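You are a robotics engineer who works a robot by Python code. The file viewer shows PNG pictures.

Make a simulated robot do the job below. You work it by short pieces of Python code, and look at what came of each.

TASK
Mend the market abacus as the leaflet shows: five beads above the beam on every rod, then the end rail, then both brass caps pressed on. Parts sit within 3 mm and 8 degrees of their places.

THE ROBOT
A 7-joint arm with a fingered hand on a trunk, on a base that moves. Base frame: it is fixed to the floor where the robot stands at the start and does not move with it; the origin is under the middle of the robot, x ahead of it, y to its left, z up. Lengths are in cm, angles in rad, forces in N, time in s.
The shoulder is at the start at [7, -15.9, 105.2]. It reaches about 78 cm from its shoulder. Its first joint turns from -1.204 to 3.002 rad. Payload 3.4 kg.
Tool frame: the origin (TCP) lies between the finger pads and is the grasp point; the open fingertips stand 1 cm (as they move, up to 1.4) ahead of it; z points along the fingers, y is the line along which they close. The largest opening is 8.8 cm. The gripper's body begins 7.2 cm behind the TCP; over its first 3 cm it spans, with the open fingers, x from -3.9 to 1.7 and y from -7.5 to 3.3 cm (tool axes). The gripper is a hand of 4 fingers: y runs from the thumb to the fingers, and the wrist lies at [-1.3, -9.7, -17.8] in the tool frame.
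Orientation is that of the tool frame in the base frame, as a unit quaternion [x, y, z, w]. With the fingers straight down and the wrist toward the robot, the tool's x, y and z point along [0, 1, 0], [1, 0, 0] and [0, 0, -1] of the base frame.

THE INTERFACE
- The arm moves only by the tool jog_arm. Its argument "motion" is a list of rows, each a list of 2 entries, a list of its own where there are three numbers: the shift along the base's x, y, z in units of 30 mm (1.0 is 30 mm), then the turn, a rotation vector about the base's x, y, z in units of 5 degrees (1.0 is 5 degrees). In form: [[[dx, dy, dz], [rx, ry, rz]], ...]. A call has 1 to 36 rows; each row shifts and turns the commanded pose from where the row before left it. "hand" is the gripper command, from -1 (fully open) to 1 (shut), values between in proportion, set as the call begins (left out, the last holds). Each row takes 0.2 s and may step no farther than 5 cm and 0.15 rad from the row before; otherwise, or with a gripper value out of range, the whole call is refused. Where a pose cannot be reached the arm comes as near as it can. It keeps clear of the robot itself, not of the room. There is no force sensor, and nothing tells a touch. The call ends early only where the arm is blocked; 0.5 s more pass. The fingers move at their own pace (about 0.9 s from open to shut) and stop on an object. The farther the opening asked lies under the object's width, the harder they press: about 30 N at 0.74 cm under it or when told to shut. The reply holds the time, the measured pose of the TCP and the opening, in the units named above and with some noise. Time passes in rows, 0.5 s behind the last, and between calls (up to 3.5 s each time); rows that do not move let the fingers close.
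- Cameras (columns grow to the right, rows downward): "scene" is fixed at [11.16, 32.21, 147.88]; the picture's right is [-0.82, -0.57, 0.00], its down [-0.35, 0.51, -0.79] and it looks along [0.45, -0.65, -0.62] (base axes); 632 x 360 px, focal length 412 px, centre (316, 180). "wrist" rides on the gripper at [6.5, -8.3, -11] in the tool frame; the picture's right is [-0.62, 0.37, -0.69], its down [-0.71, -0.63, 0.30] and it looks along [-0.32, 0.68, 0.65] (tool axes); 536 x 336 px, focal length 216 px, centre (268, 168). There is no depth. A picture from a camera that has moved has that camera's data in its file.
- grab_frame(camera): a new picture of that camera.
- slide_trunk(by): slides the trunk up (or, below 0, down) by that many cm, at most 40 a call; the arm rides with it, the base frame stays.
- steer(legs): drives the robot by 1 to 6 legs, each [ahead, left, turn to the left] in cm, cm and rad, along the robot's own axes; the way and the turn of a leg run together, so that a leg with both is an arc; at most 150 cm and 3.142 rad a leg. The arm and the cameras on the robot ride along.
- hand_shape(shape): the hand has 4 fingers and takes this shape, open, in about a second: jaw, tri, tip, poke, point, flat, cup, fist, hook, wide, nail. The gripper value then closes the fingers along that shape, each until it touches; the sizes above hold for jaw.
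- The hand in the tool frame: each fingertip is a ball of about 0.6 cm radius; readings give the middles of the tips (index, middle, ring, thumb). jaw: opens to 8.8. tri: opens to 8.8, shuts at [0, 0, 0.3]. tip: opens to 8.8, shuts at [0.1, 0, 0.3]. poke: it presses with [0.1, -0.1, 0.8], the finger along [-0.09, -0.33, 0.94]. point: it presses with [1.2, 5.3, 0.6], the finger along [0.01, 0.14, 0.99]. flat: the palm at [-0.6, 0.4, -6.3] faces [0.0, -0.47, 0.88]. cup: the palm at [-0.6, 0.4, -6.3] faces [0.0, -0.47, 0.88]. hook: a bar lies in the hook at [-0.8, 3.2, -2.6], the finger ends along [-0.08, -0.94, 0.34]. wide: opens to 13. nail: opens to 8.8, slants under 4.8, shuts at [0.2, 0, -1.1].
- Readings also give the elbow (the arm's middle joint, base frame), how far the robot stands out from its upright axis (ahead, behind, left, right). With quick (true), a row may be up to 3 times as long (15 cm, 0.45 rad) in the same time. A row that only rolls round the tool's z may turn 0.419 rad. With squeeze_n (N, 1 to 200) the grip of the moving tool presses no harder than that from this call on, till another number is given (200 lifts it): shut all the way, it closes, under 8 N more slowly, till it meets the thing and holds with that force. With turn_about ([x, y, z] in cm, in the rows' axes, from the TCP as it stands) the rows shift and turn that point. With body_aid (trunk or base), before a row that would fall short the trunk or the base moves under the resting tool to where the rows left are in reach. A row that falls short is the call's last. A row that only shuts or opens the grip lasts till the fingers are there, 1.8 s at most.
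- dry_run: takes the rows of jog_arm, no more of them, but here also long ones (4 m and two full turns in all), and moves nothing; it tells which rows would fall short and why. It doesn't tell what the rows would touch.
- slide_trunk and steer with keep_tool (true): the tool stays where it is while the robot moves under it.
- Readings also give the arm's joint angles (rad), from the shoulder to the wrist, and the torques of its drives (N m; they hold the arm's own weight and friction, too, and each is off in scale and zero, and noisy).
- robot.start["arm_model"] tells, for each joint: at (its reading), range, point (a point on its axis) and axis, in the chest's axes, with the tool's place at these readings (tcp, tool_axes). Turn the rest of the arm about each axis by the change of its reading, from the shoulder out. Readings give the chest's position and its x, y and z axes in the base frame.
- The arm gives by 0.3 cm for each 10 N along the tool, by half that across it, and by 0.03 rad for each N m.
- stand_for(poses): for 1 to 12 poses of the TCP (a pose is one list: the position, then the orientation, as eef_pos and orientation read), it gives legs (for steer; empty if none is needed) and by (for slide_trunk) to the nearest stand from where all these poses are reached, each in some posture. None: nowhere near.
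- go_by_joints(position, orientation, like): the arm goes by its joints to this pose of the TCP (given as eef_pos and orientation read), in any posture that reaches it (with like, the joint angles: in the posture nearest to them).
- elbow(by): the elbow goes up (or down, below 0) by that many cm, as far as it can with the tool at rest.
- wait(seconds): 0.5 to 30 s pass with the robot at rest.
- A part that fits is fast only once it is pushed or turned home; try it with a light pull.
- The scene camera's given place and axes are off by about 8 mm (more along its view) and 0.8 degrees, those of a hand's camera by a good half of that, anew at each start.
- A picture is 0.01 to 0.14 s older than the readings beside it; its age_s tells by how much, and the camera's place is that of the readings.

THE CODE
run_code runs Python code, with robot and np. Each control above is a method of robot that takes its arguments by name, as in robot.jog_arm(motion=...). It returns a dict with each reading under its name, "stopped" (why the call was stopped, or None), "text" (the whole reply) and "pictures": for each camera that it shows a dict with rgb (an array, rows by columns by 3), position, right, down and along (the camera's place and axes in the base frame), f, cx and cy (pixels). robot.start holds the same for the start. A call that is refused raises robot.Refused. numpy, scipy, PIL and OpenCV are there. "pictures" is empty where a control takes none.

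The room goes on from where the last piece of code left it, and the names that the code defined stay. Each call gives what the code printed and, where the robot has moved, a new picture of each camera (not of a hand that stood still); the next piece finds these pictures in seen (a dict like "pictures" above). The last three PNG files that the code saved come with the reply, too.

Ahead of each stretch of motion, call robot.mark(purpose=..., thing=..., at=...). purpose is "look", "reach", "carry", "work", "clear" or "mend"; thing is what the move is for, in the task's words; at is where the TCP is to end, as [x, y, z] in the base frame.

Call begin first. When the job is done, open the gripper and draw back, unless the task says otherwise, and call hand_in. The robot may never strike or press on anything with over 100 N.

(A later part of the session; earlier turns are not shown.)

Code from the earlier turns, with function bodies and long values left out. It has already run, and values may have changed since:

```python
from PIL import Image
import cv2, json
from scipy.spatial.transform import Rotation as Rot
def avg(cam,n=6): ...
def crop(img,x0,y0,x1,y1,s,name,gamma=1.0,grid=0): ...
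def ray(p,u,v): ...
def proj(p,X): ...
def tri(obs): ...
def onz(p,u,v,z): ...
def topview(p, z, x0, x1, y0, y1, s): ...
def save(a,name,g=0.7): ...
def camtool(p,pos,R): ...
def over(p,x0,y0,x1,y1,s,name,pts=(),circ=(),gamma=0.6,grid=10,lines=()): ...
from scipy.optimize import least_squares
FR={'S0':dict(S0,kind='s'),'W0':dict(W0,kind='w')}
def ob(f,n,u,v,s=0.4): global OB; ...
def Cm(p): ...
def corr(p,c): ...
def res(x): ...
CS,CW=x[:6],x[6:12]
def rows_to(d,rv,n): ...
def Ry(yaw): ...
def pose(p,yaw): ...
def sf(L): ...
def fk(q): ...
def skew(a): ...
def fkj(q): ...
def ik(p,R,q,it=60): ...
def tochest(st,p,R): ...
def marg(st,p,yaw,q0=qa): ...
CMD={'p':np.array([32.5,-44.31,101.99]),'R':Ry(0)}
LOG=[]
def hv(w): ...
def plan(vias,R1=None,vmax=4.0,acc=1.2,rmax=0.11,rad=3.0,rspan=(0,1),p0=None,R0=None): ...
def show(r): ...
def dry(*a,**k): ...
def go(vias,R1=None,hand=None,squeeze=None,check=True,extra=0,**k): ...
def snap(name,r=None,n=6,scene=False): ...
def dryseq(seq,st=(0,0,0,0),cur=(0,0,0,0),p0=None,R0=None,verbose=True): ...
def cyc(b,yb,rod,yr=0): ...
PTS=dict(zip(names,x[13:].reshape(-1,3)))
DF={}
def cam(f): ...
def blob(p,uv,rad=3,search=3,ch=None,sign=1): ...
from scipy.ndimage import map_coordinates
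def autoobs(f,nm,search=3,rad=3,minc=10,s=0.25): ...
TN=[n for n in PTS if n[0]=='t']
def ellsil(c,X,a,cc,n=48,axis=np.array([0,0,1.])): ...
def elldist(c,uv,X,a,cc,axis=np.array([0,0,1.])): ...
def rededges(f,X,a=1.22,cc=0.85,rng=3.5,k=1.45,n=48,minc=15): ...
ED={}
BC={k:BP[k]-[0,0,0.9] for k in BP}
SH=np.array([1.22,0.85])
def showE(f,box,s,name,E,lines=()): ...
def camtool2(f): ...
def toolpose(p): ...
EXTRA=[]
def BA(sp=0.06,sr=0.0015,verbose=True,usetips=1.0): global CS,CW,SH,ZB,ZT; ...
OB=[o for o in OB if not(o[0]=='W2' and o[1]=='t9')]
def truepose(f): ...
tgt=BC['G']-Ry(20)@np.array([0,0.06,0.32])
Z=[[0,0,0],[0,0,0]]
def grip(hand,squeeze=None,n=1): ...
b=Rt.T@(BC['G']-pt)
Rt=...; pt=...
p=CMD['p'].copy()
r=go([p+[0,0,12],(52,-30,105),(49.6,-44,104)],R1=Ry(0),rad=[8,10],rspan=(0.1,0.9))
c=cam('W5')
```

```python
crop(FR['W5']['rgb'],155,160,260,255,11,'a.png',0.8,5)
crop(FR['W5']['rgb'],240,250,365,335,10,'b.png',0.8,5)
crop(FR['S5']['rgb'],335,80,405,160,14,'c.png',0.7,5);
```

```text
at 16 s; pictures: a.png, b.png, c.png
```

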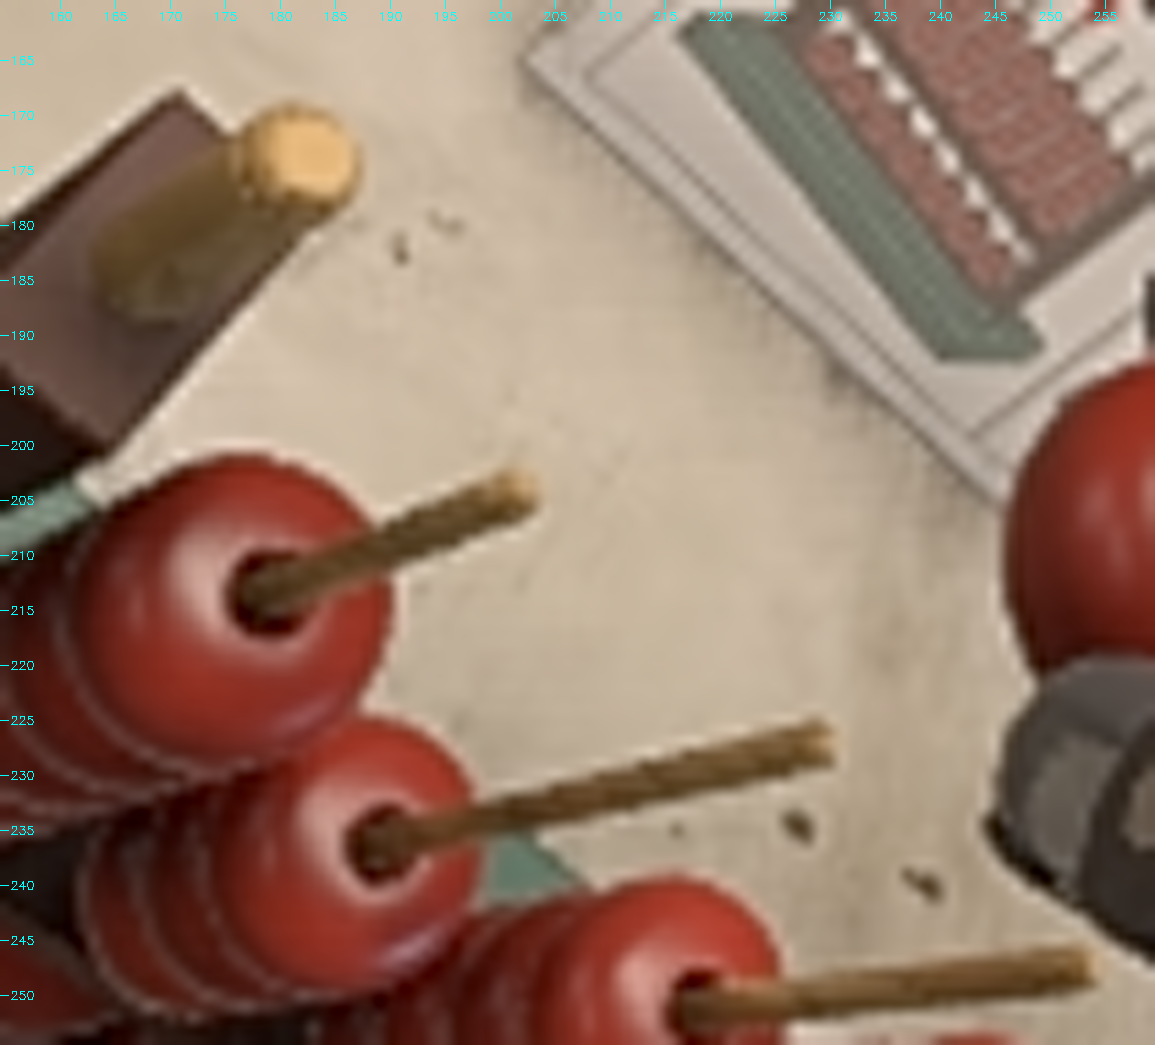

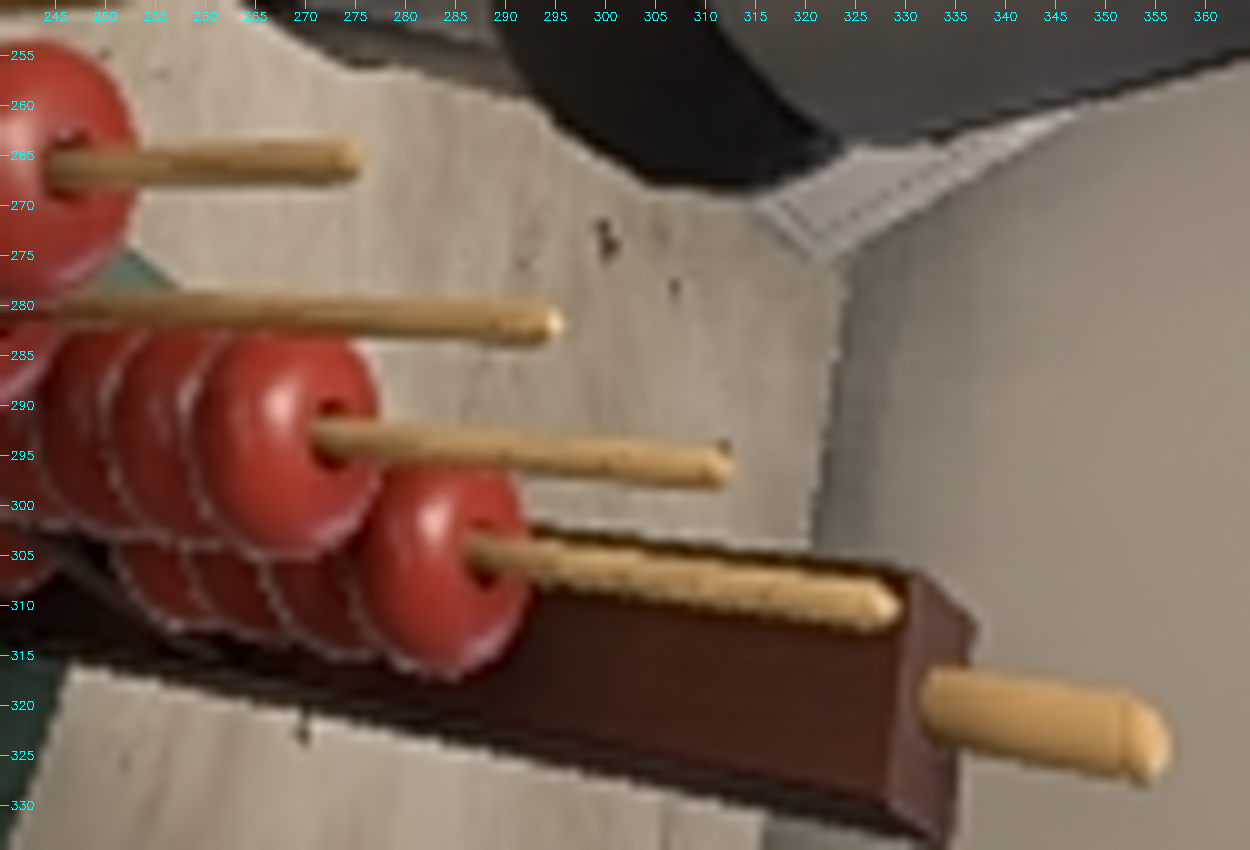

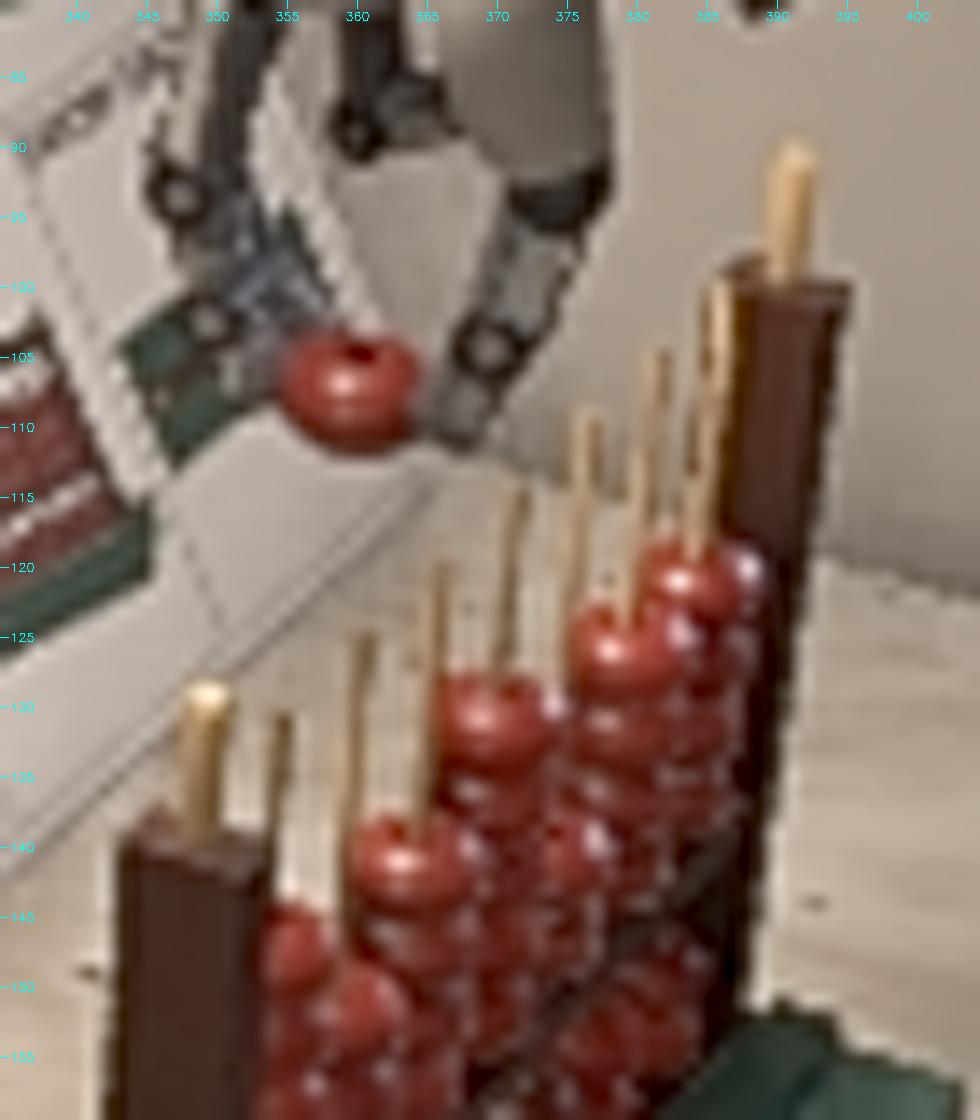

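```python
RN=['dL']+['r%d'%i for i in range(1,8)]+['dR']
for n,a,b in zip(RN,[(181.8,173.8),(201.2,204.2),(228.6,227.2),(252.5,247.4),(274.3,265.5),(294.3,281.9),(311.6,296.1),(327.8,309.8),(354.8,323.6)],[(349.3,129.0),(354.6,130.7),(360.5,125),(366.1,119.6),(371.5,114.5),(376.5,109.3),(381.6,104.7),(386,100),(391.1,90.3)]):
    ob('W5',n,*a,0.35);ob('S0',n,*b,0.35)
def rowcon(X,F):
    R_=np.array([X['r%d'%i] for i in range(1,8)]);d=(R_[-1]-R_[0])/6
    r=[((R_-R_[0]-np.arange(7)[:,None]*d)[1:-1]/0.005).ravel(),[d[2]/0.003,(X['dL'][2]-X['dR'][2])/0.02],((X['dL']+X['dR'])/2-R_[3])[:2]/0.005,[np.cross(X['dR']-X['dL'],d)[2]/3/0.005]]
    H=np.array([X['h%d'%i] for i in range(9)]);e=(H[7]-H[1])/6
    r+=[((H[1:8]-H[1]-np.arange(7)[:,None]*e)[1:-1]/0.005).ravel(),((H[0]+H[8])/2-H[4])[:2]/0.005,[(np.linalg.norm(e)-np.linalg.norm(d))/0.002,(np.linalg.norm(H[0]-H[8])-np.linalg.norm(X['dR']-X['dL']))/0.01]]
    return np.concatenate(r)
EXTRA[:]=[rowcon]
autoobs('W5',['t1','t2','t3','t4','t6','t7','t8','t9','t10','t11','t12','t13','t14','t15','h0','h1','h2','h3'],search=2)
rr,sd=BA(sp=0.08)
for n in RN:print(n,PTS[n],sd[n])
print(np.linalg.norm(PTS['r7']-PTS['r1'])/6,np.linalg.norm(PTS['dR']-PTS['dL']));print(rr['W5'].round(1))
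def heldbead(fw,fs=None,b0=(0.05,0.15,0.45),name='a.png'):
    pt,Rt=truepose(fw);X=pt+Rt@np.array(b0);c=cam(fw)
    for rng in (3,1.5,1.2):
        E=rededges(fw,X,*SH,rng=rng,k=1.2,n=72,minc=12)
        E=E[~((E[:,1]>216.5)&(E[:,0]<277))]
        Es=rededges(fs,X,*SH,rng=min(rng,1.5),k=1.2,n=24) if fs else None
        def f(X):
            r=[elldist(c,E,X,*SH)/0.4]
            if fs: r.append(elldist(cam(fs),Es,X,*SH)/0.6)
            return np.concatenate(r)
        s=least_squares(f,X,loss='soft_l1');X=s.x
    print('bead',X,'in tool',Rt.T@(X-pt),'rms',np.sqrt(np.mean(s.fun**2)).round(2),len(E))
    showE(fw,(235,175,300,245),10,name,[E],[ellsil(c,X,*SH),[X+[0,0,0.7],X+[0,0,0.95]],X+[0,0,0.9]+0.35*np.array([[np.cos(t),np.sin(t),0] for t in np.linspace(0,6.3,30)])])
    return X,Rt.T@(X-pt)
heldbead('W4',name='b.png');heldbead('W5');heldbead('W5','S5');
```

```text
W5 [('t1', 0.6, 1.1), ('t2', 0.6, 1.3), ('t3', 0.4, 1.1), ('t4', 0.5, 1.2), ('t6', 0.7, 1.1), ('t7', 0.3, 0.9), ('t8', 0.5, 0.8), ('t9', 0.4, 0.8), ('t10', 0.9, 1.0), ('t11', 0.8, 1.0), ('t12', 0.5, 1.0), ('t14', 0.6, 0.6), ('t15', 0.2, 0.7), ('h1', 0.8, 1.1), ('h2', 1.1, 1.2), ('h3', 0.9, 1.4)]
CS [ 0.307 -0.019  0.746  0.01   0.012 -0.003] CW [-0.594  0.218  0.813  0.004  0.004  0.007] +- [0.052 0.06  0.16  0.002 0.001 0.002] ZT 78.054 0.147 ZB 79.45 SH [1.273 1.015]
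{'prior': 0.92, 'D': 0.56, 'S0': 0.8, 'W0': 0.39, 'W1': 0.42, 'W2': 0.37, 'W3': 0.3, 'W5': 0.38, 'S0A': 0.85, 'S0B': 0.5, 'S0C': 0.42, 'S0D': 0.61, 'S0E': 0.28, 'S0F': 0.2, 'S0G': 0.33, 'S0H': 0.4, 'W0A': 0.66, 'W1A': 0.53, 'W1B': 0.56, 'W1C': 0.53, 'W1D': 0.66, 'W1E': 0.48, 'W1F': 0.52, 'W1G': 0.32, 'W1H': 0.38, 'W2E': 0.22, 'W2F': 0.21, 'W2G': 0.19, 'W3E': 0.45, 'W3F': 0.17, 'W3G': 0.39, 'tips': 0.45, 'plane': 0.05, 'x0': 0.11}
W0 [-0.019 -0.003 -0.01 ] [-0.039  0.006 -0.031]
W1 [ 0.035  0.044 -0.074] [-0.067  0.014  0.027]
W2 [0.013 0.09  0.013] [ 0.035 -0.002 -0.04 ]
W3 [-0.011 -0.098 -0.003] [0.02  0.053 0.031]
W5 [-0.06  -0.056  0.065] [ 0.078 -0.061  0.036]
tips [ 0.557  0.044  0.066 -0.133 -0.701  0.059  0.91  -0.113 -0.026  0.824 -0.438  0.103  0.23  -0.297  0.209  0.558 -0.748  0.076]
dL [ 49.115 -38.82  100.565] [0.126 0.101 0.13 ]
r1 [ 49.247 -41.605  98.95 ] [0.127 0.104 0.129]
r2 [ 49.387 -44.597  98.951] [0.128 0.107 0.129]
r3 [ 49.527 -47.587  98.952] [0.13  0.111 0.129]
r4 [ 49.667 -50.578  98.953] [0.132 0.115 0.129]
r5 [ 49.808 -53.57   98.956] [0.135 0.119 0.129]
r6 [ 49.949 -56.561  98.956] [0.138 0.124 0.129]
r7 [ 50.088 -59.552  98.958] [0.141 0.13  0.13 ]
dR [ 50.218 -62.337 100.563] [0.144 0.134 0.13 ]
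2.9943424210876692 23.54291758151833
[ 0.5 -0.2 -0.3  0.4 -0.4 -0.   0.7  0.1  0.4  0.1 -1.  -0.4 -0.2  0.9 -0.8 -0.1  0.5 -0.7 -0.1 -0.1 -0.2 -0.1  0.2 -0.2  0.2  0.  -0.3 -0.6  0.5
  0.   0.  -0.   0.2  0.1 -0.7 -0.1 -0.4 -0.1  0.1 -0.  -0.2  0.4  0.5  0.1 -0.1  0.1  0.2  0.2 -0.1 -0.1]
bead [60.632 -7.008 79.452] in tool [0.053 0.121 0.405] rms 0.38 48
bead [ 49.475 -43.951 103.71 ] in tool [0.123 0.02  0.327] rms 0.53 48
bead [ 49.52  -43.978 103.664] in tool [0.096 0.065 0.373] rms 0.85 48
at 16 s; pictures: b.png, a.png
```

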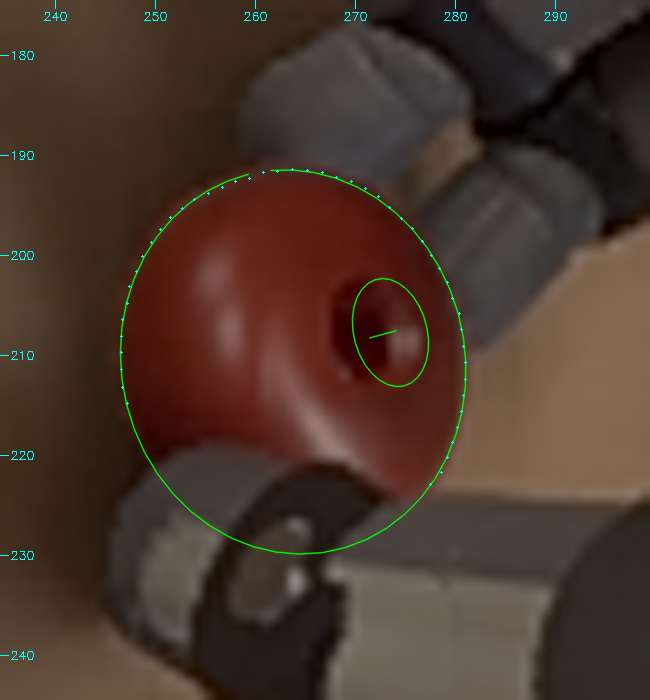

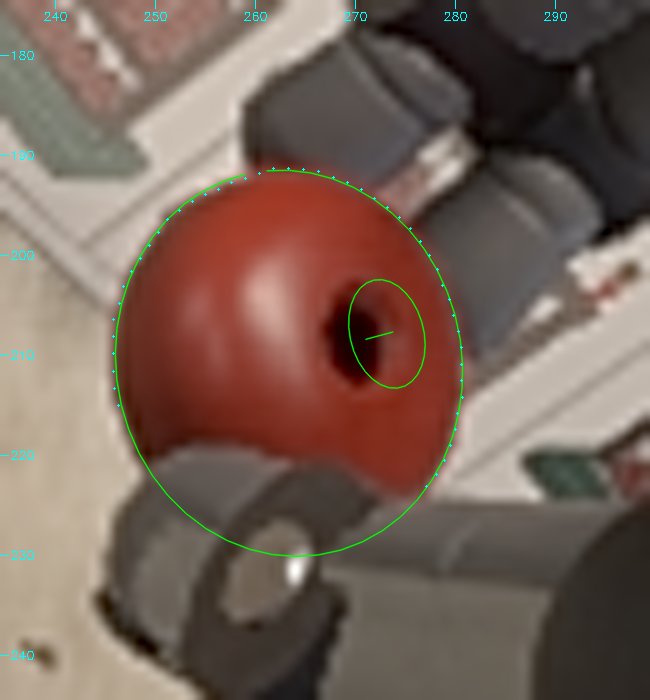

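```python
bt=np.array([0.09,0.07,0.38])
pt,Rt=truepose('W5');print(pt-CMD['p'],np.degrees(Rot.from_matrix(Rt@CMD['R'].T).as_rotvec()))
d=PTS['r5']+[0,0,2.5]-(pt+Rt@bt)
r=go([CMD['p']+d+[0,0,1.5],CMD['p']+d],vmax=2.5,acc=0.8,rad=3)
snap('W6',scene=True);c=cam('W6')
over(c,130,130,340,290,5,'a.png',pts=list(PTS.values()),gamma=0.7);crop(FR['S6']['rgb'],345,80,405,140,14,'b.png',0.7,5);
```

```text
[-0.145 -0.073  0.037] [-0.12  -0.07   0.202]
t 18.5 pos [49.93, -53.55, 101.97] err [0.047 0.036 0.172] rot err deg [-0.162 -0.162  0.   ] w 1.86 stopped None
  tips [[0.68, 1.51, 0.24], [-0.72, 1.46, 0.29], [-2.08, -0.41, -5.55], [0.1, -1.58, 0.19]] q [2.356, 0.894, -1.419, 1.169, -1.67, 1.115, 1.422] tau [5.08, -10.37, -1.41, -3.55, 0.49, 0.05, 0.08] chest [0.1, -0.26, 120.02]
W6 cam in tool [  6.669  -8.389 -11.023] vs cmd [  6.736  -8.373 -11.152]
at 18 s; pictures: scene, wrist, a.png, b.png
```

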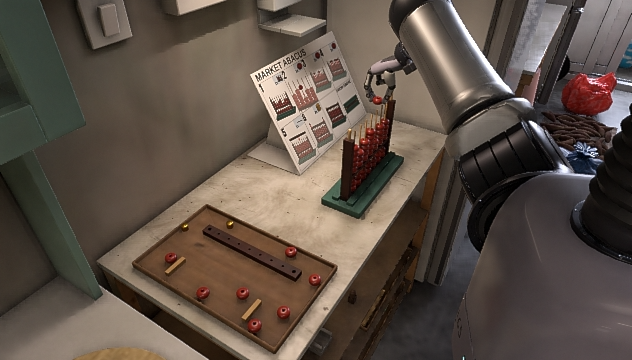

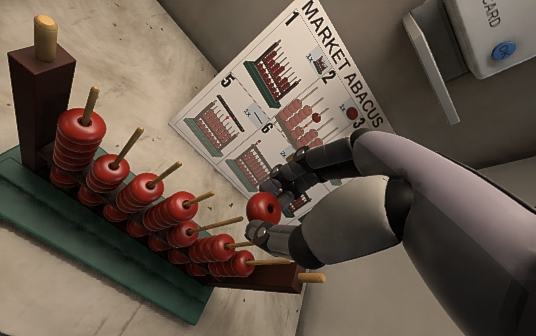

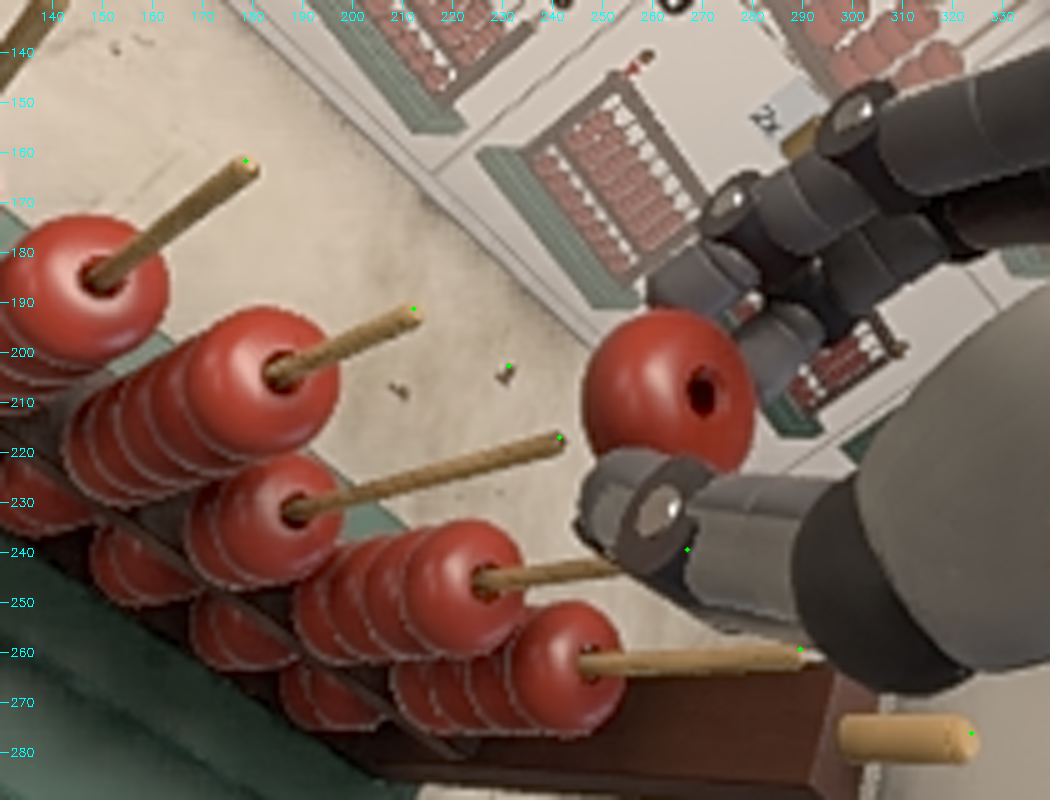

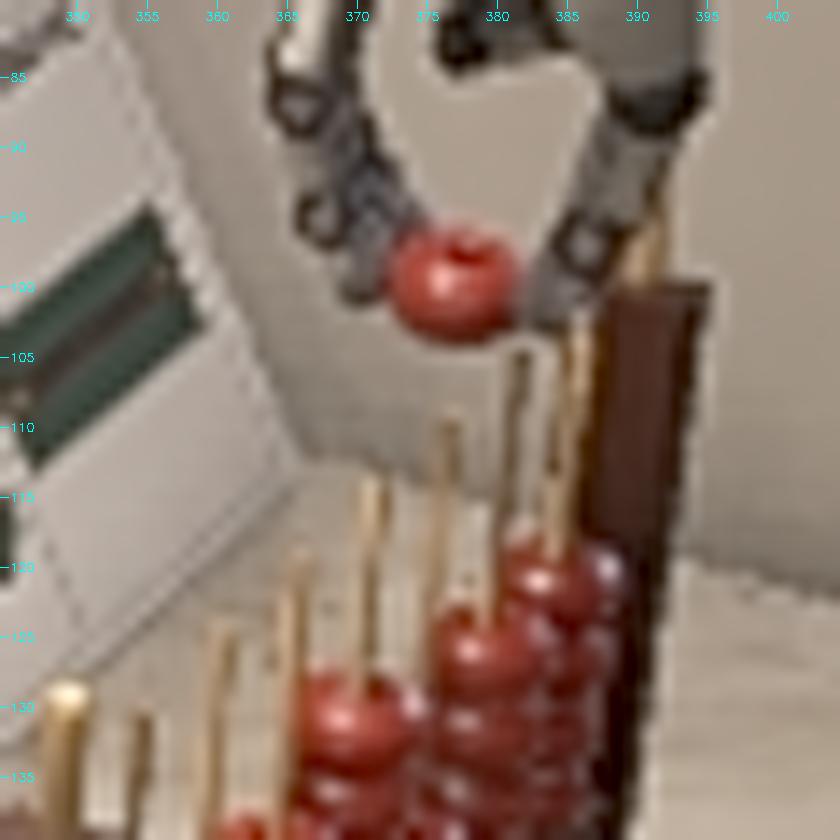

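```python
CNT={1:5,2:3,3:4,4:5,5:2,6:5,7:5}
def samp(im,q): return np.stack([map_coordinates(im[...,k],[q[...,1],q[...,0]],order=1,mode='nearest') for k in range(3)],-1)
def handmask(f):
    m=np.zeros((336,536),np.uint8)
    cv2.fillPoly(m,[np.array([(242,236),(243,205),(252,188),(258,178),(275,158),(298,142),(350,126),(375,126),(536,195),(536,336),(436,336),(402,250),(330,268),(312,272),(290,264),(262,254)])],1)
    return m
def rodobs(f,rng=2.5,mask=None,c=None):
    c=cam(f) if c is None else c;im=np.asarray(FR[f]['rgb'],float);out=[];m=handmask(f) if mask is None else mask
    for n in RN:
        T=PTS[n];rad=0.19 if n[0]=='r' else 0.4
        hs=np.arange(0.35,1.5,0.25) if n[0]=='d' else np.arange(0.3,1.8+1.55*(5-CNT[int(n[1])]),0.35)
        for h in hs:
            X=T-[0,0,h]
            if (X-c['position'])@c['along']<3: continue
            uv=proj(c,X);t=proj(c,X+[0,0,0.1])-uv;t/=np.linalg.norm(t);nr=np.array([-t[1],t[0]])
            if not(8<uv[0]<527 and 8<uv[1]<327) or m[int(uv[1]),int(uv[0])]: continue
            e=np.cross(X-c['position'],[0,0,1]);e/=np.linalg.norm(e);w=abs((proj(c,X+rad*e)-proj(c,X-rad*e))@nr)/2
            s=np.arange(-w-rng-2,w+rng+2.01,0.1)
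            pr=samp(im,uv+s[:,None,None]*nr+np.array([-1,0,1.])[None,:,None]*t).mean(1)
            g=np.linalg.norm(pr[12:]-pr[:-12],axis=1);sg=(s[12:]+s[:-12])/2;g=np.convolve(g,np.hanning(9)/np.hanning(9).sum(),'same')
            cs=np.arange(-rng,rng+.01,0.05);best=None
            for dw in (-0.3,-0.15,0,0.15,0.3):
                g1,g2=np.interp(cs-w-dw,sg,g),np.interp(cs+w+dw,sg,g);sc=np.sqrt(g1*g2);i=sc.argmax()
                if best is None or sc[i]>best[0]: best=(sc[i],cs[i],dw,i)
            if best[0]>18 and 0<best[3]<len(cs)-1: out.append((n,h,uv+best[1]*nr,best[0],best[2]))
    return out
def linres(c,L,X=None):
    X=PTS if X is None else X
    A=np.array([X[l[0]]-[0,0,l[1]] for l in L]);a=proj(c,A);t=proj(c,A+[0,0,0.1])-a;t/=np.linalg.norm(t,axis=1)[:,None];d=np.array([l[2] for l in L])-a
    return d[:,0]*-t[:,1]+d[:,1]*t[:,0]
def tipobs(f,rng=3,mask=None):
    c=cam(f);im=np.asarray(FR[f]['rgb'],float);m=handmask(f) if mask is None else mask;out={}
    for n in RN:
        T=PTS[n];d=T-c['position']
        if d@c['along']<3: continue
        uv=proj(c,T)
        if not(8<uv[0]<527 and 8<uv[1]<327) or m[int(uv[1]),int(uv[0])]: continue
        t=proj(c,T+[0,0,0.1])-uv;t/=np.linalg.norm(t);nr=np.array([-t[1],t[0]]);hd=np.r_[d[:2]/np.linalg.norm(d[:2]),0]
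        off=(proj(c,T+hd*(0.14 if n[0]=='r' else 0.3))-uv)@t
        s=np.arange(off-rng-1,off+rng+1.01,0.1);pr=samp(im,uv+s[:,None,None]*t+np.array([-.6,0,.6])[None,:,None]*nr).mean(1)
        pr=np.stack([pr[:,0]-pr[:,2],pr[:,1]-pr[:,2]],1).sum(1);g=pr[:-16]-pr[16:];g=np.convolve(g,np.hanning(9)/np.hanning(9).sum(),'same');i=g.argmax()
        if g[i]>15 and 2<i<len(g)-3: out[n]=uv+((s[i]+s[i+16])/2-off)*t
    return out
LN={}
def register(f,marks=True,sp=0.15,sr=0.002,verbose=True,mask=None):
    for it,rng in enumerate((3,1.5,1.2)):
        L=rodobs(f,rng,mask);T=tipobs(f,rng+0.5,mask) if it else {}
        M={}
        if marks:
            c=cam(f);m=handmask(f) if mask is None else mask
            for n in TN:
                if n in('t19','t20','t21','t16') or (PTS[n]-c['position'])@c['along']<3: continue
                uv=proj(c,PTS[n])
                if not(8<uv[0]<527 and 8<uv[1]<327) or m[int(uv[1]),int(uv[0])]: continue
                b=blob(FR[f],uv,3,2 if it==0 else 1)
                if b is not None and b[1]>12 and b[2]<0.2*b[1] and np.linalg.norm(b[0]-uv)<rng+0.5: M[n]=b[0]
        base=corr(FR[f],CW)
        def fn(d):
            c=corr(base,d);r=[d[:3]/sp,d[3:]/sr]
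            if L: r.append(linres(c,L)/0.5)
            r+=[(proj(c,PTS[n])-uv)/0.7 for n,uv in T.items()]+[(proj(c,PTS[n])-uv)/0.35 for n,uv in M.items()]
            return np.concatenate(r)
        s=least_squares(fn,DF.get(f,np.zeros(6)),loss='soft_l1',x_scale=[.1]*3+[.002]*3);DF[f]=s.x
    LN[f]=L;c=cam(f)
    if verbose:
        lr=linres(c,L) if L else [];print(f,'DF',s.x[:3],np.degrees(s.x[3:]),'lines',{n:(int(sum(l[0]==n for l in L)),round(float(np.median([a for a,l in zip(lr,L) if l[0]==n])),2)) for n in RN if any(l[0]==n for l in L)})
        print('  tips',{n:np.round(uv-proj(c,PTS[n]),1).tolist() for n,uv in T.items()},'marks',{n:np.round(uv-proj(c,PTS[n]),1).tolist() for n,uv in M.items()})
    return L,T,M
L,T,M=register('W6');register('W5')
showE('W6',(20,0,340,300),4,'c.png',[[l[2] for l in L],list(T.values())])
X,b=heldbead('W6');X2,b2=heldbead('W6','S6');print('bead - rod tip',X-PTS['r5'],X2-PTS['r5'])
```

```text
W6 DF [-0.01  -0.043 -0.082] [ 0.225  0.033 -0.123] lines {'dL': (5, 0.12), 'r1': (5, -0.01), 'r2': (14, -0.06), 'r3': (9, -0.07), 'r4': (5, -0.0), 'r5': (18, -0.0), 'dR': (5, 0.34)}
  tips {'dL': [0.0, 0.4], 'r1': [0.2, -0.6], 'r2': [0.2, -0.4], 'r3': [0.1, -0.1], 'r4': [0.2, -0.1], 'dR': [-0.3, 0.0]} marks {'t2': [0.1, 0.3], 't6': [-0.1, 0.1], 't7': [-0.4, -0.1], 't8': [-0.1, 0.0], 't9': [-0.3, -0.2], 't14': [0.1, -0.2], 't15': [0.1, 0.2]}
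W5 DF [-0.114 -0.06   0.082] [ 0.102 -0.02   0.003] lines {'dL': (3, 0.05), 'r1': (5, -0.06), 'r2': (14, -0.17), 'r3': (9, -0.09), 'r4': (5, 0.05), 'r5': (15, 0.18), 'r6': (5, -0.01), 'r7': (5, 0.09), 'dR': (5, 0.24)}
  tips {'dL': [0.1, 0.0], 'r1': [0.6, -0.2], 'r2': [0.6, -0.1], 'r3': [0.7, -0.1], 'r4': [0.2, 0.0], 'r5': [0.6, 0.0], 'r6': [0.2, 0.0], 'r7': [0.4, 0.0], 'dR': [-0.5, -0.1]} marks {'t1': [-0.0, 0.0], 't2': [0.0, 0.0], 't3': [-0.2, 0.1], 't4': [-0.1, 0.2], 't6': [-0.0, 0.2], 't7': [-0.2, -0.0], 't8': [-0.1, -0.0], 't9': [-0.2, -0.1], 't10': [0.1, 0.0], 't11': [-0.0, 0.0], 't12': [-0.2, 0.0], 't14': [-0.0, -0.2], 't15': [-0.2, -0.1], 't18': [1.1, -0.8]}
bead [ 49.74  -53.367 101.625] in tool [0.123 0.018 0.326] rms 0.5 48
bead [ 49.763 -53.381 101.602] in tool [0.109 0.041 0.349] rms 0.81 48
bead - rod tip [-0.068  0.203  2.67 ] [-0.045  0.189  2.647]
at 18 s; pictures: c.png, a.png
```

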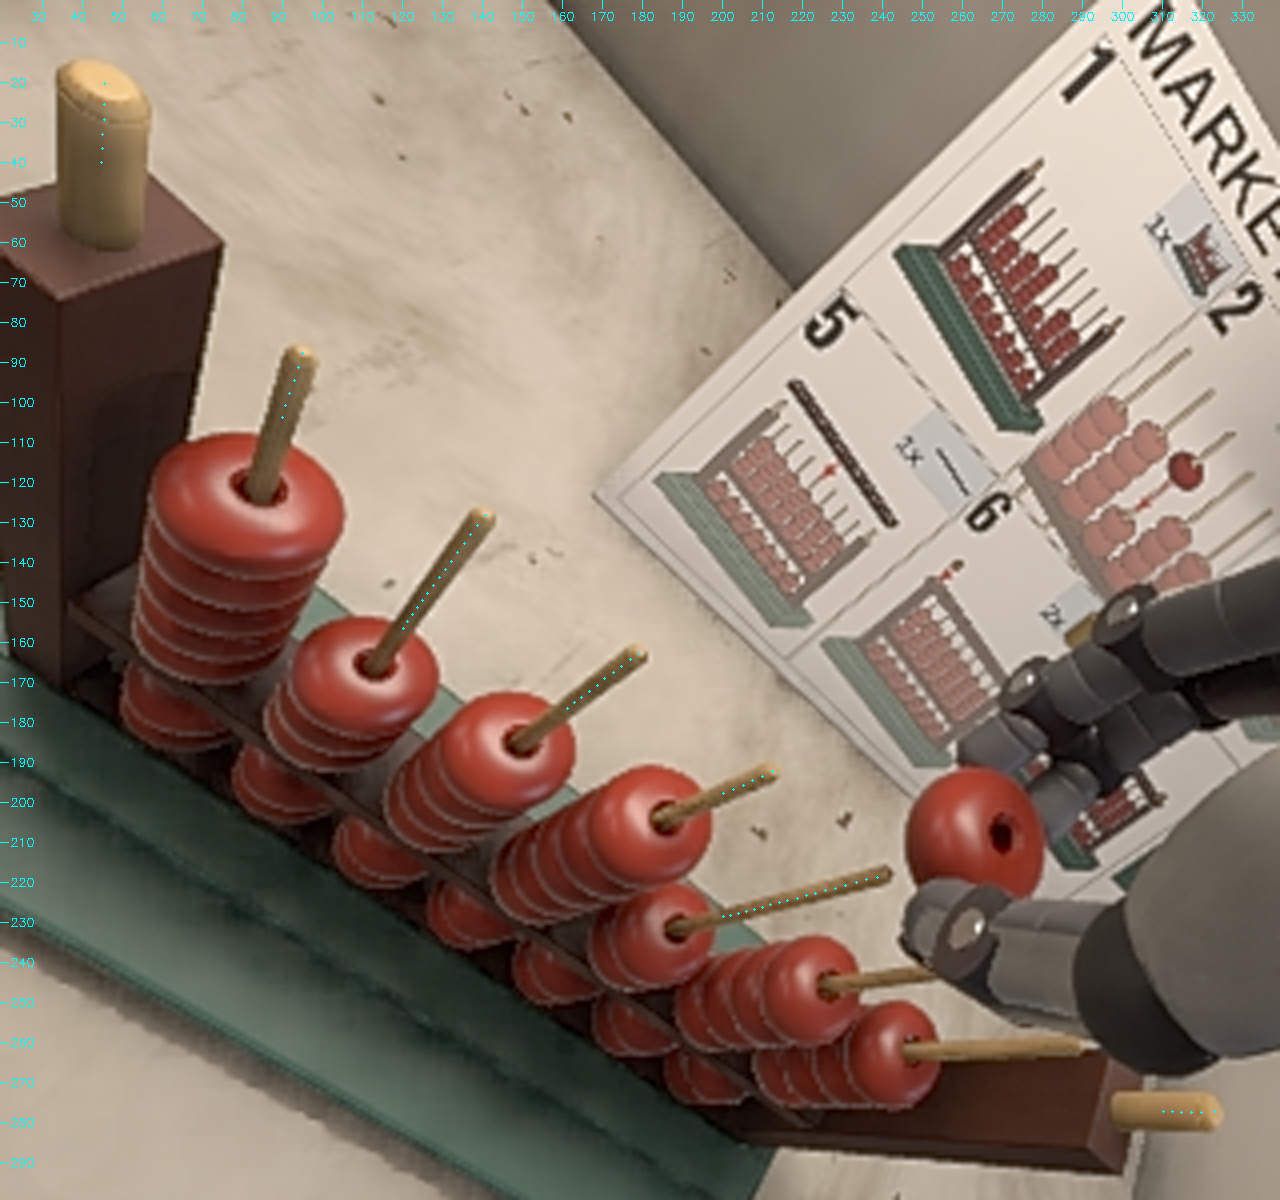

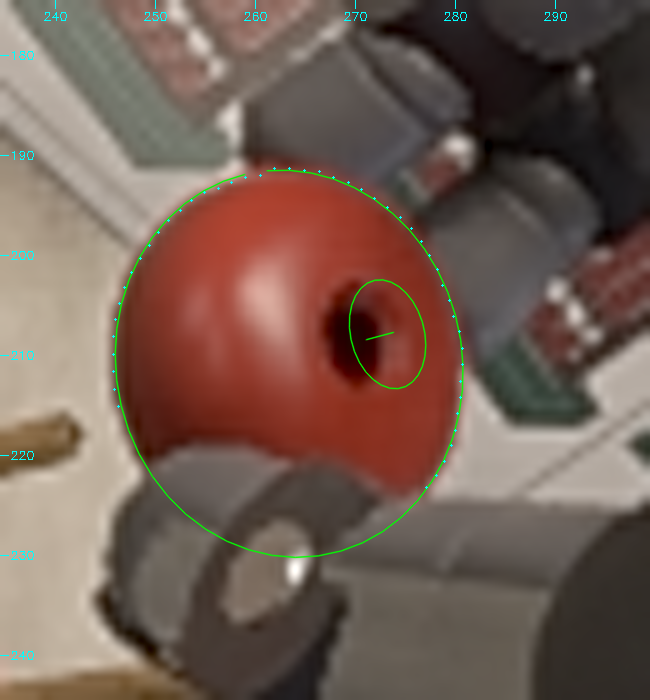

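```python
def offs(f,rod,bt):
    pt,Rt=truepose(f);return pt+Rt@bt-PTS[rod]
bt=np.array([0.1,0.05,0.36]);o=offs('W6','r5',bt);print(o)
r=go([CMD['p']+[-o[0],-o[1],1.25-o[2]]],vmax=1,acc=0.5)
snap('W7',scene=True);register('W7');o=offs('W7','r5',bt);print('offset',o)
X2,b2=heldbead('W7','S7');print(X2-PTS['r5'])
crop(FR['S7']['rgb'],345,80,405,140,14,'b.png',0.7,5);
```

```text
[-0.036  0.18   2.636]
t 19.4 pos [49.82, -53.65, 100.53] err [-0.099  0.116  0.117] rot err deg [-0.243 -0.081  0.   ] w 1.86 stopped None
  tips [[0.68, 1.51, 0.24], [-0.72, 1.46, 0.29], [-2.08, -0.41, -5.55], [0.1, -1.58, 0.19]] q [2.339, 0.923, -1.388, 1.157, -1.663, 1.094, 1.405] tau [5.54, -10.1, -1.61, -3.02, 0.55, 0.1, -0.01] chest [0.11, -0.27, 120.03]
W7 cam in tool [  6.593  -8.324 -11.06 ] vs cmd [  6.756  -8.439 -11.137]
W7 DF [-0.004  0.011 -0.01 ] [ 0.179  0.114 -0.159] lines {'dL': (2, 0.11), 'r1': (5, 0.14), 'r2': (14, 0.02), 'r3': (9, -0.06), 'r4': (5, 0.05), 'r5': (15, -0.05), 'dR': (5, 0.4)}
  tips {'r1': [0.1, -0.5], 'r2': [0.2, -0.2], 'r3': [0.1, -0.1], 'r4': [-0.0, -0.0], 'dR': [-0.6, -0.0]} marks {'t1': [-0.2, 0.2], 't6': [-0.1, 0.2], 't7': [-0.4, -0.0], 't8': [0.0, 0.2], 't9': [-0.1, -0.3], 't14': [0.2, -0.2]}
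offset [-0.034 -0.05   1.19 ]
bead [ 49.78  -53.624 100.136] in tool [0.097 0.056 0.37 ] rms 0.89 48
[-0.028 -0.053  1.18 ]
at 19 s; pictures: scene, wrist, a.png, b.png
```

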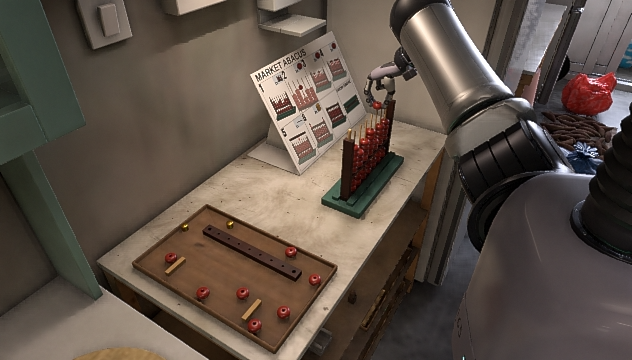

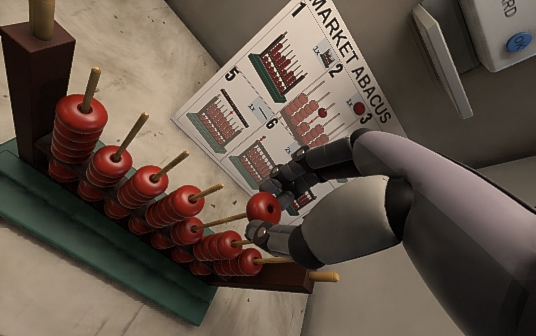

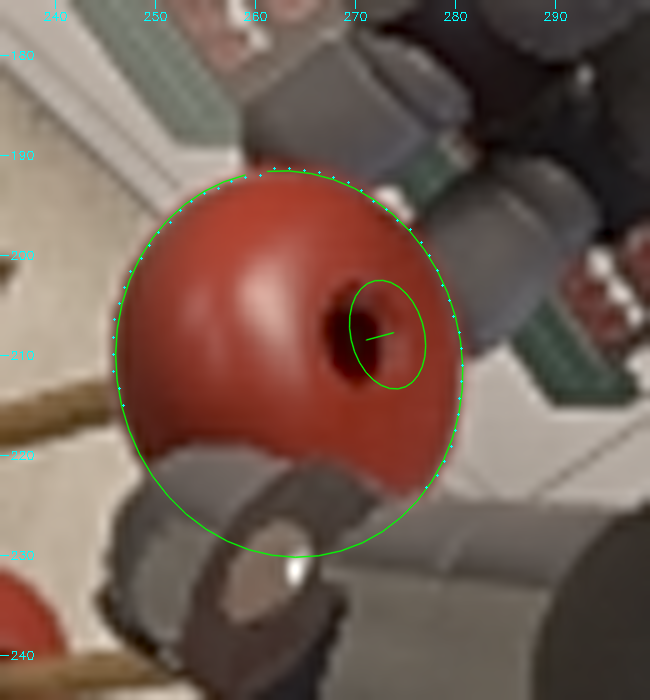

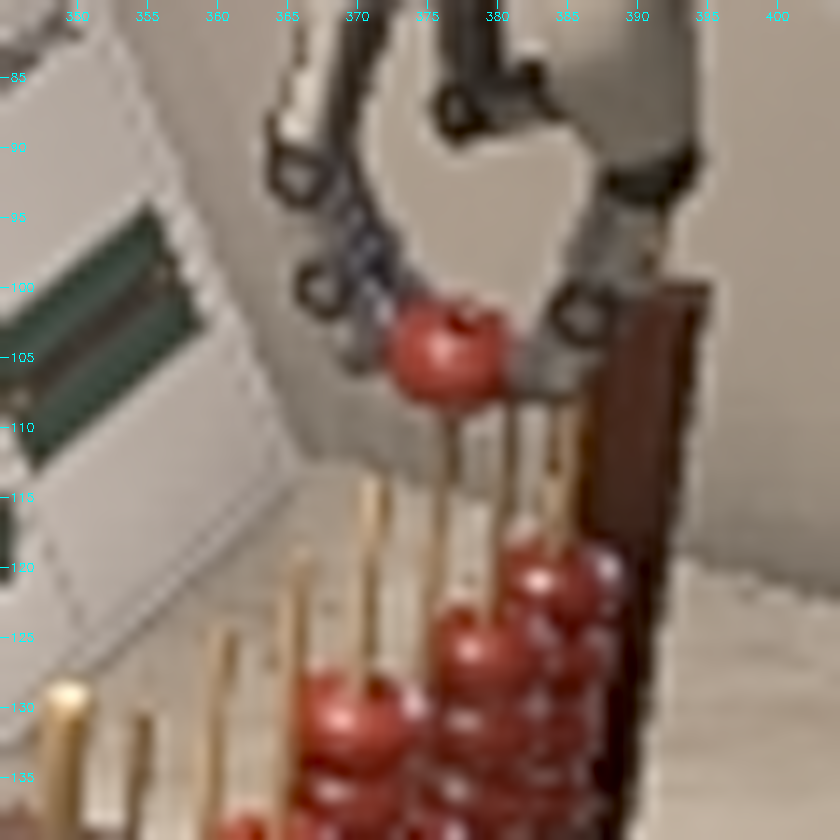

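```python
r=go([CMD['p']+[0.03,0.03,-2.5]],vmax=0.7,acc=0.4)
snap('W8',scene=True);register('W8');o=offs('W8','r5',bt);print('offset',o)
X2,b2=heldbead('W8');print(X2-PTS['r5'])
crop(FR['S8']['rgb'],345,80,405,140,14,'b.png',0.7,5);
```

```text
t 20.9 pos [49.95, -53.75, 98.11] err [ 0.001 -0.014  0.197] rot err deg [-0.243 -0.081  0.   ] w 1.94 stopped None
  tips [[0.78, 1.52, 0.32], [-0.66, 1.34, 0.3], [-2.09, -0.33, -5.58], [0.1, -1.58, 0.19]] q [2.321, 0.97, -1.314, 1.141, -1.674, 1.038, 1.375] tau [4.9, -10.65, -0.87, -3.49, 0.75, -0.01, 0.0] chest [0.04, -0.22, 120.15]
W8 cam in tool [  6.664  -8.365 -10.96 ] vs cmd [  6.696  -8.379 -11.117]
W8 DF [-0.066 -0.026 -0.043] [ 0.085  0.071 -0.04 ] lines {'r1': (5, 0.09), 'r2': (14, 0.02), 'r3': (9, -0.1), 'r4': (5, -0.0), 'r5': (8, -0.03), 'dR': (5, 0.14)}
  tips {'r1': [0.1, -0.4], 'r2': [0.1, -0.2], 'r3': [0.1, -0.1], 'r4': [0.1, -0.0], 'dR': [-0.6, -0.0]} marks {'t7': [-0.4, 0.1], 't8': [-0.1, 0.2], 't9': [-0.2, -0.1], 't14': [0.1, -0.1], 't15': [0.0, 0.0]}
offset [ 0.031 -0.022 -1.333]
bead [ 49.874 -53.587  97.567] in tool [0.106 0.084 0.417] rms 0.75 47
[ 0.066 -0.016 -1.389]
at 21 s; pictures: scene, wrist, a.png, b.png
```

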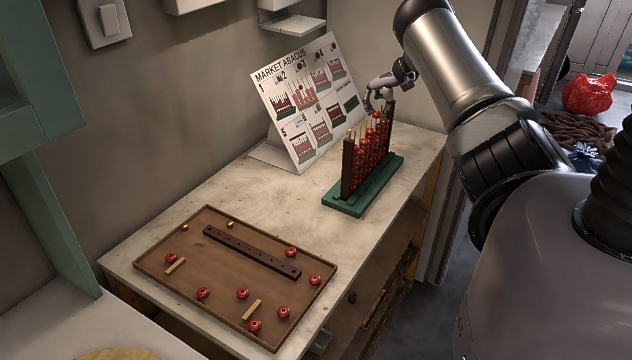

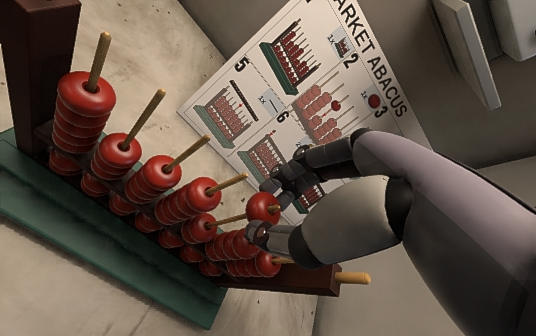

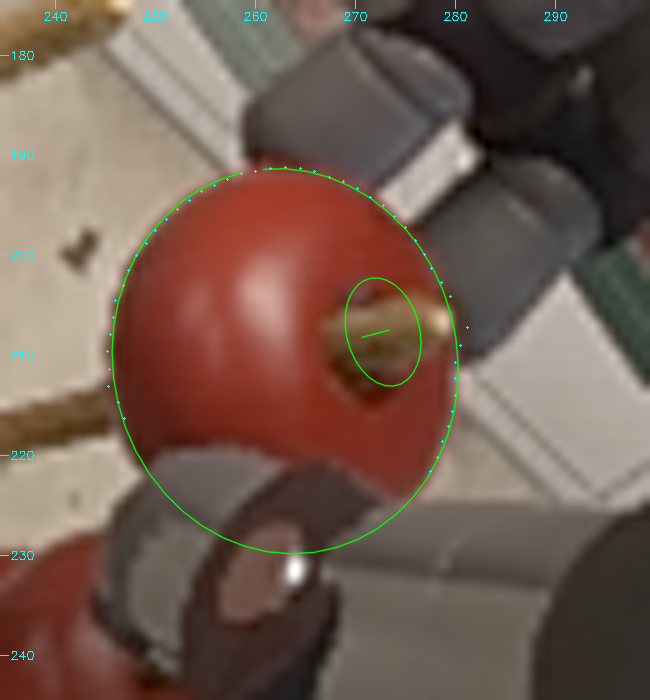

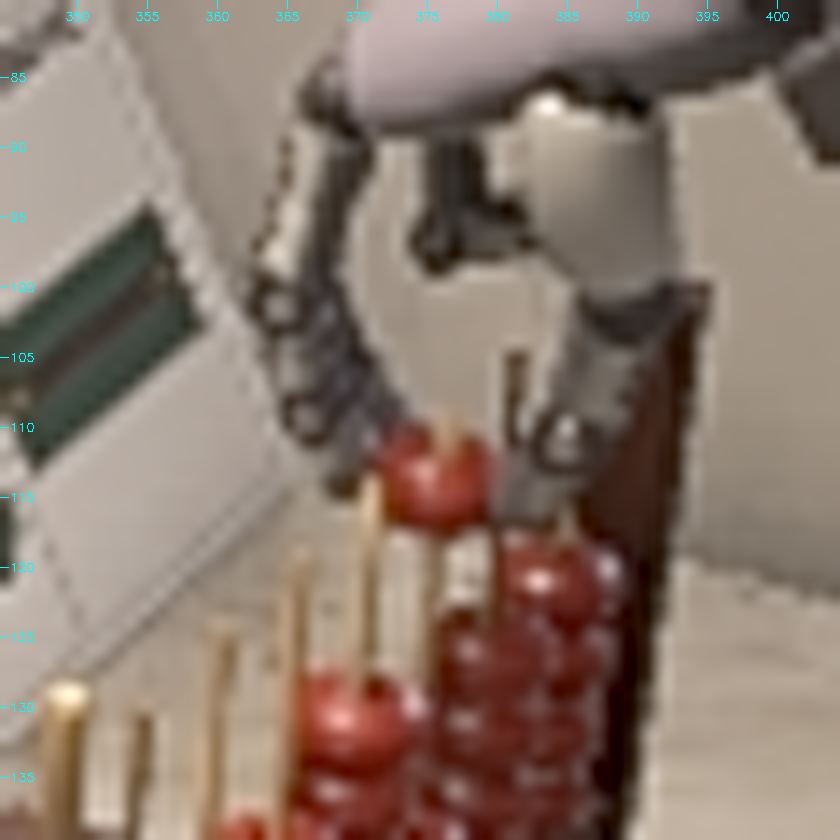

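```python
robot.mark(purpose='clear',thing='bead',at=[49.9,-53.7,104])
r=grip(hv(4.0));CNT[5]=3
snap('W9',scene=True)
crop(FR['W9']['rgb'],140,150,320,300,6,'a.png',0.7);
def tv(f,z,x0,x1,y0,y1,s):
    a=topview(cam(f),z,x0,x1,y0,y1,s);a=(255*(np.clip(a,0,255)/255)**0.7).astype(np.uint8).copy()
    for X in range(int(x0)+1,int(x1)+1):
        cv2.line(a,(0,int((x1-X)*s)),(6,int((x1-X)*s)),(0,255,255))
        if X%2==0: cv2.putText(a,str(X),(8,int((x1-X)*s)+4),0,0.45,(0,255,255),1)
    for Y in range(int(y0),int(y1)+1):
        cv2.line(a,(int((y1-Y)*s),0),(int((y1-Y)*s),6),(0,255,255))
        if Y%2==0: cv2.putText(a,str(Y),(int((y1-Y)*s)-8,20),0,0.45,(0,255,255),1)
    return a
Image.fromarray(np.hstack([tv('W1',79.3,37,79,-22,6,24),tv('S0',79.3,37,79,-22,6,24)])).save('b.png')
print(tri([(cam('W1'),(188.7,93.2)),(cam('S0'),(133,262)),(cam('W2'),(264,90.5))]))
print(tri([(cam('W1'),(43.5,238.5)),(cam('S0'),(335.5,265.5)),(cam('W0'),(34.5,66.5))]))
print(tri([(cam('W1'),(174.2,118.2)),(cam('S0'),(185,258.3)),(cam('W2'),(256.5,152.8))]),tri([(cam('W1'),(174.2,118.2)),(cam('S0'),(182.3,256)),(cam('W2'),(256.5,152.8))]))
```

```text
t 22.3 pos [49.92, -53.85, 98.0] err [-0.029 -0.114  0.087] rot err deg [-0.162 -0.162  0.   ] w 3.93 stopped None
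  tips [[0.69, 2.55, 0.3], [-0.72, 2.6, 0.36], [-2.09, -0.58, -4.7], [-0.01, -2.7, 0.31]] q [2.321, 0.972, -1.314, 1.14, -1.672, 1.038, 1.375] tau [5.44, -10.44, -1.51, -3.28, 0.45, 0.15, 0.04] chest [0.08, -0.25, 120.15]
W9 cam in tool [  6.728  -8.188 -11.212] vs cmd [  6.646  -8.249 -11.257]
(array([76.063,  4.105, 79.532]), [array([-0.1, -0. ]), array([-0.1,  0.1]), array([0.3, 0.1])])
(array([ 39.944, -19.676,  79.38 ]), [array([0. , 0.9]), array([-0.2,  0.3]), array([-0.3, -0.9])])
(array([68.169, -2.893, 79.81 ]), [array([-1.2,  0.2]), array([-1.6, -1.7]), array([-1.5,  1.5])]) (array([68.485, -2.856, 79.831]), [array([-0.1, -0.1]), array([-0.1,  0.1]), array([0.2, 0.2])])
at 22 s; pictures: scene, wrist, a.png, b.png
```

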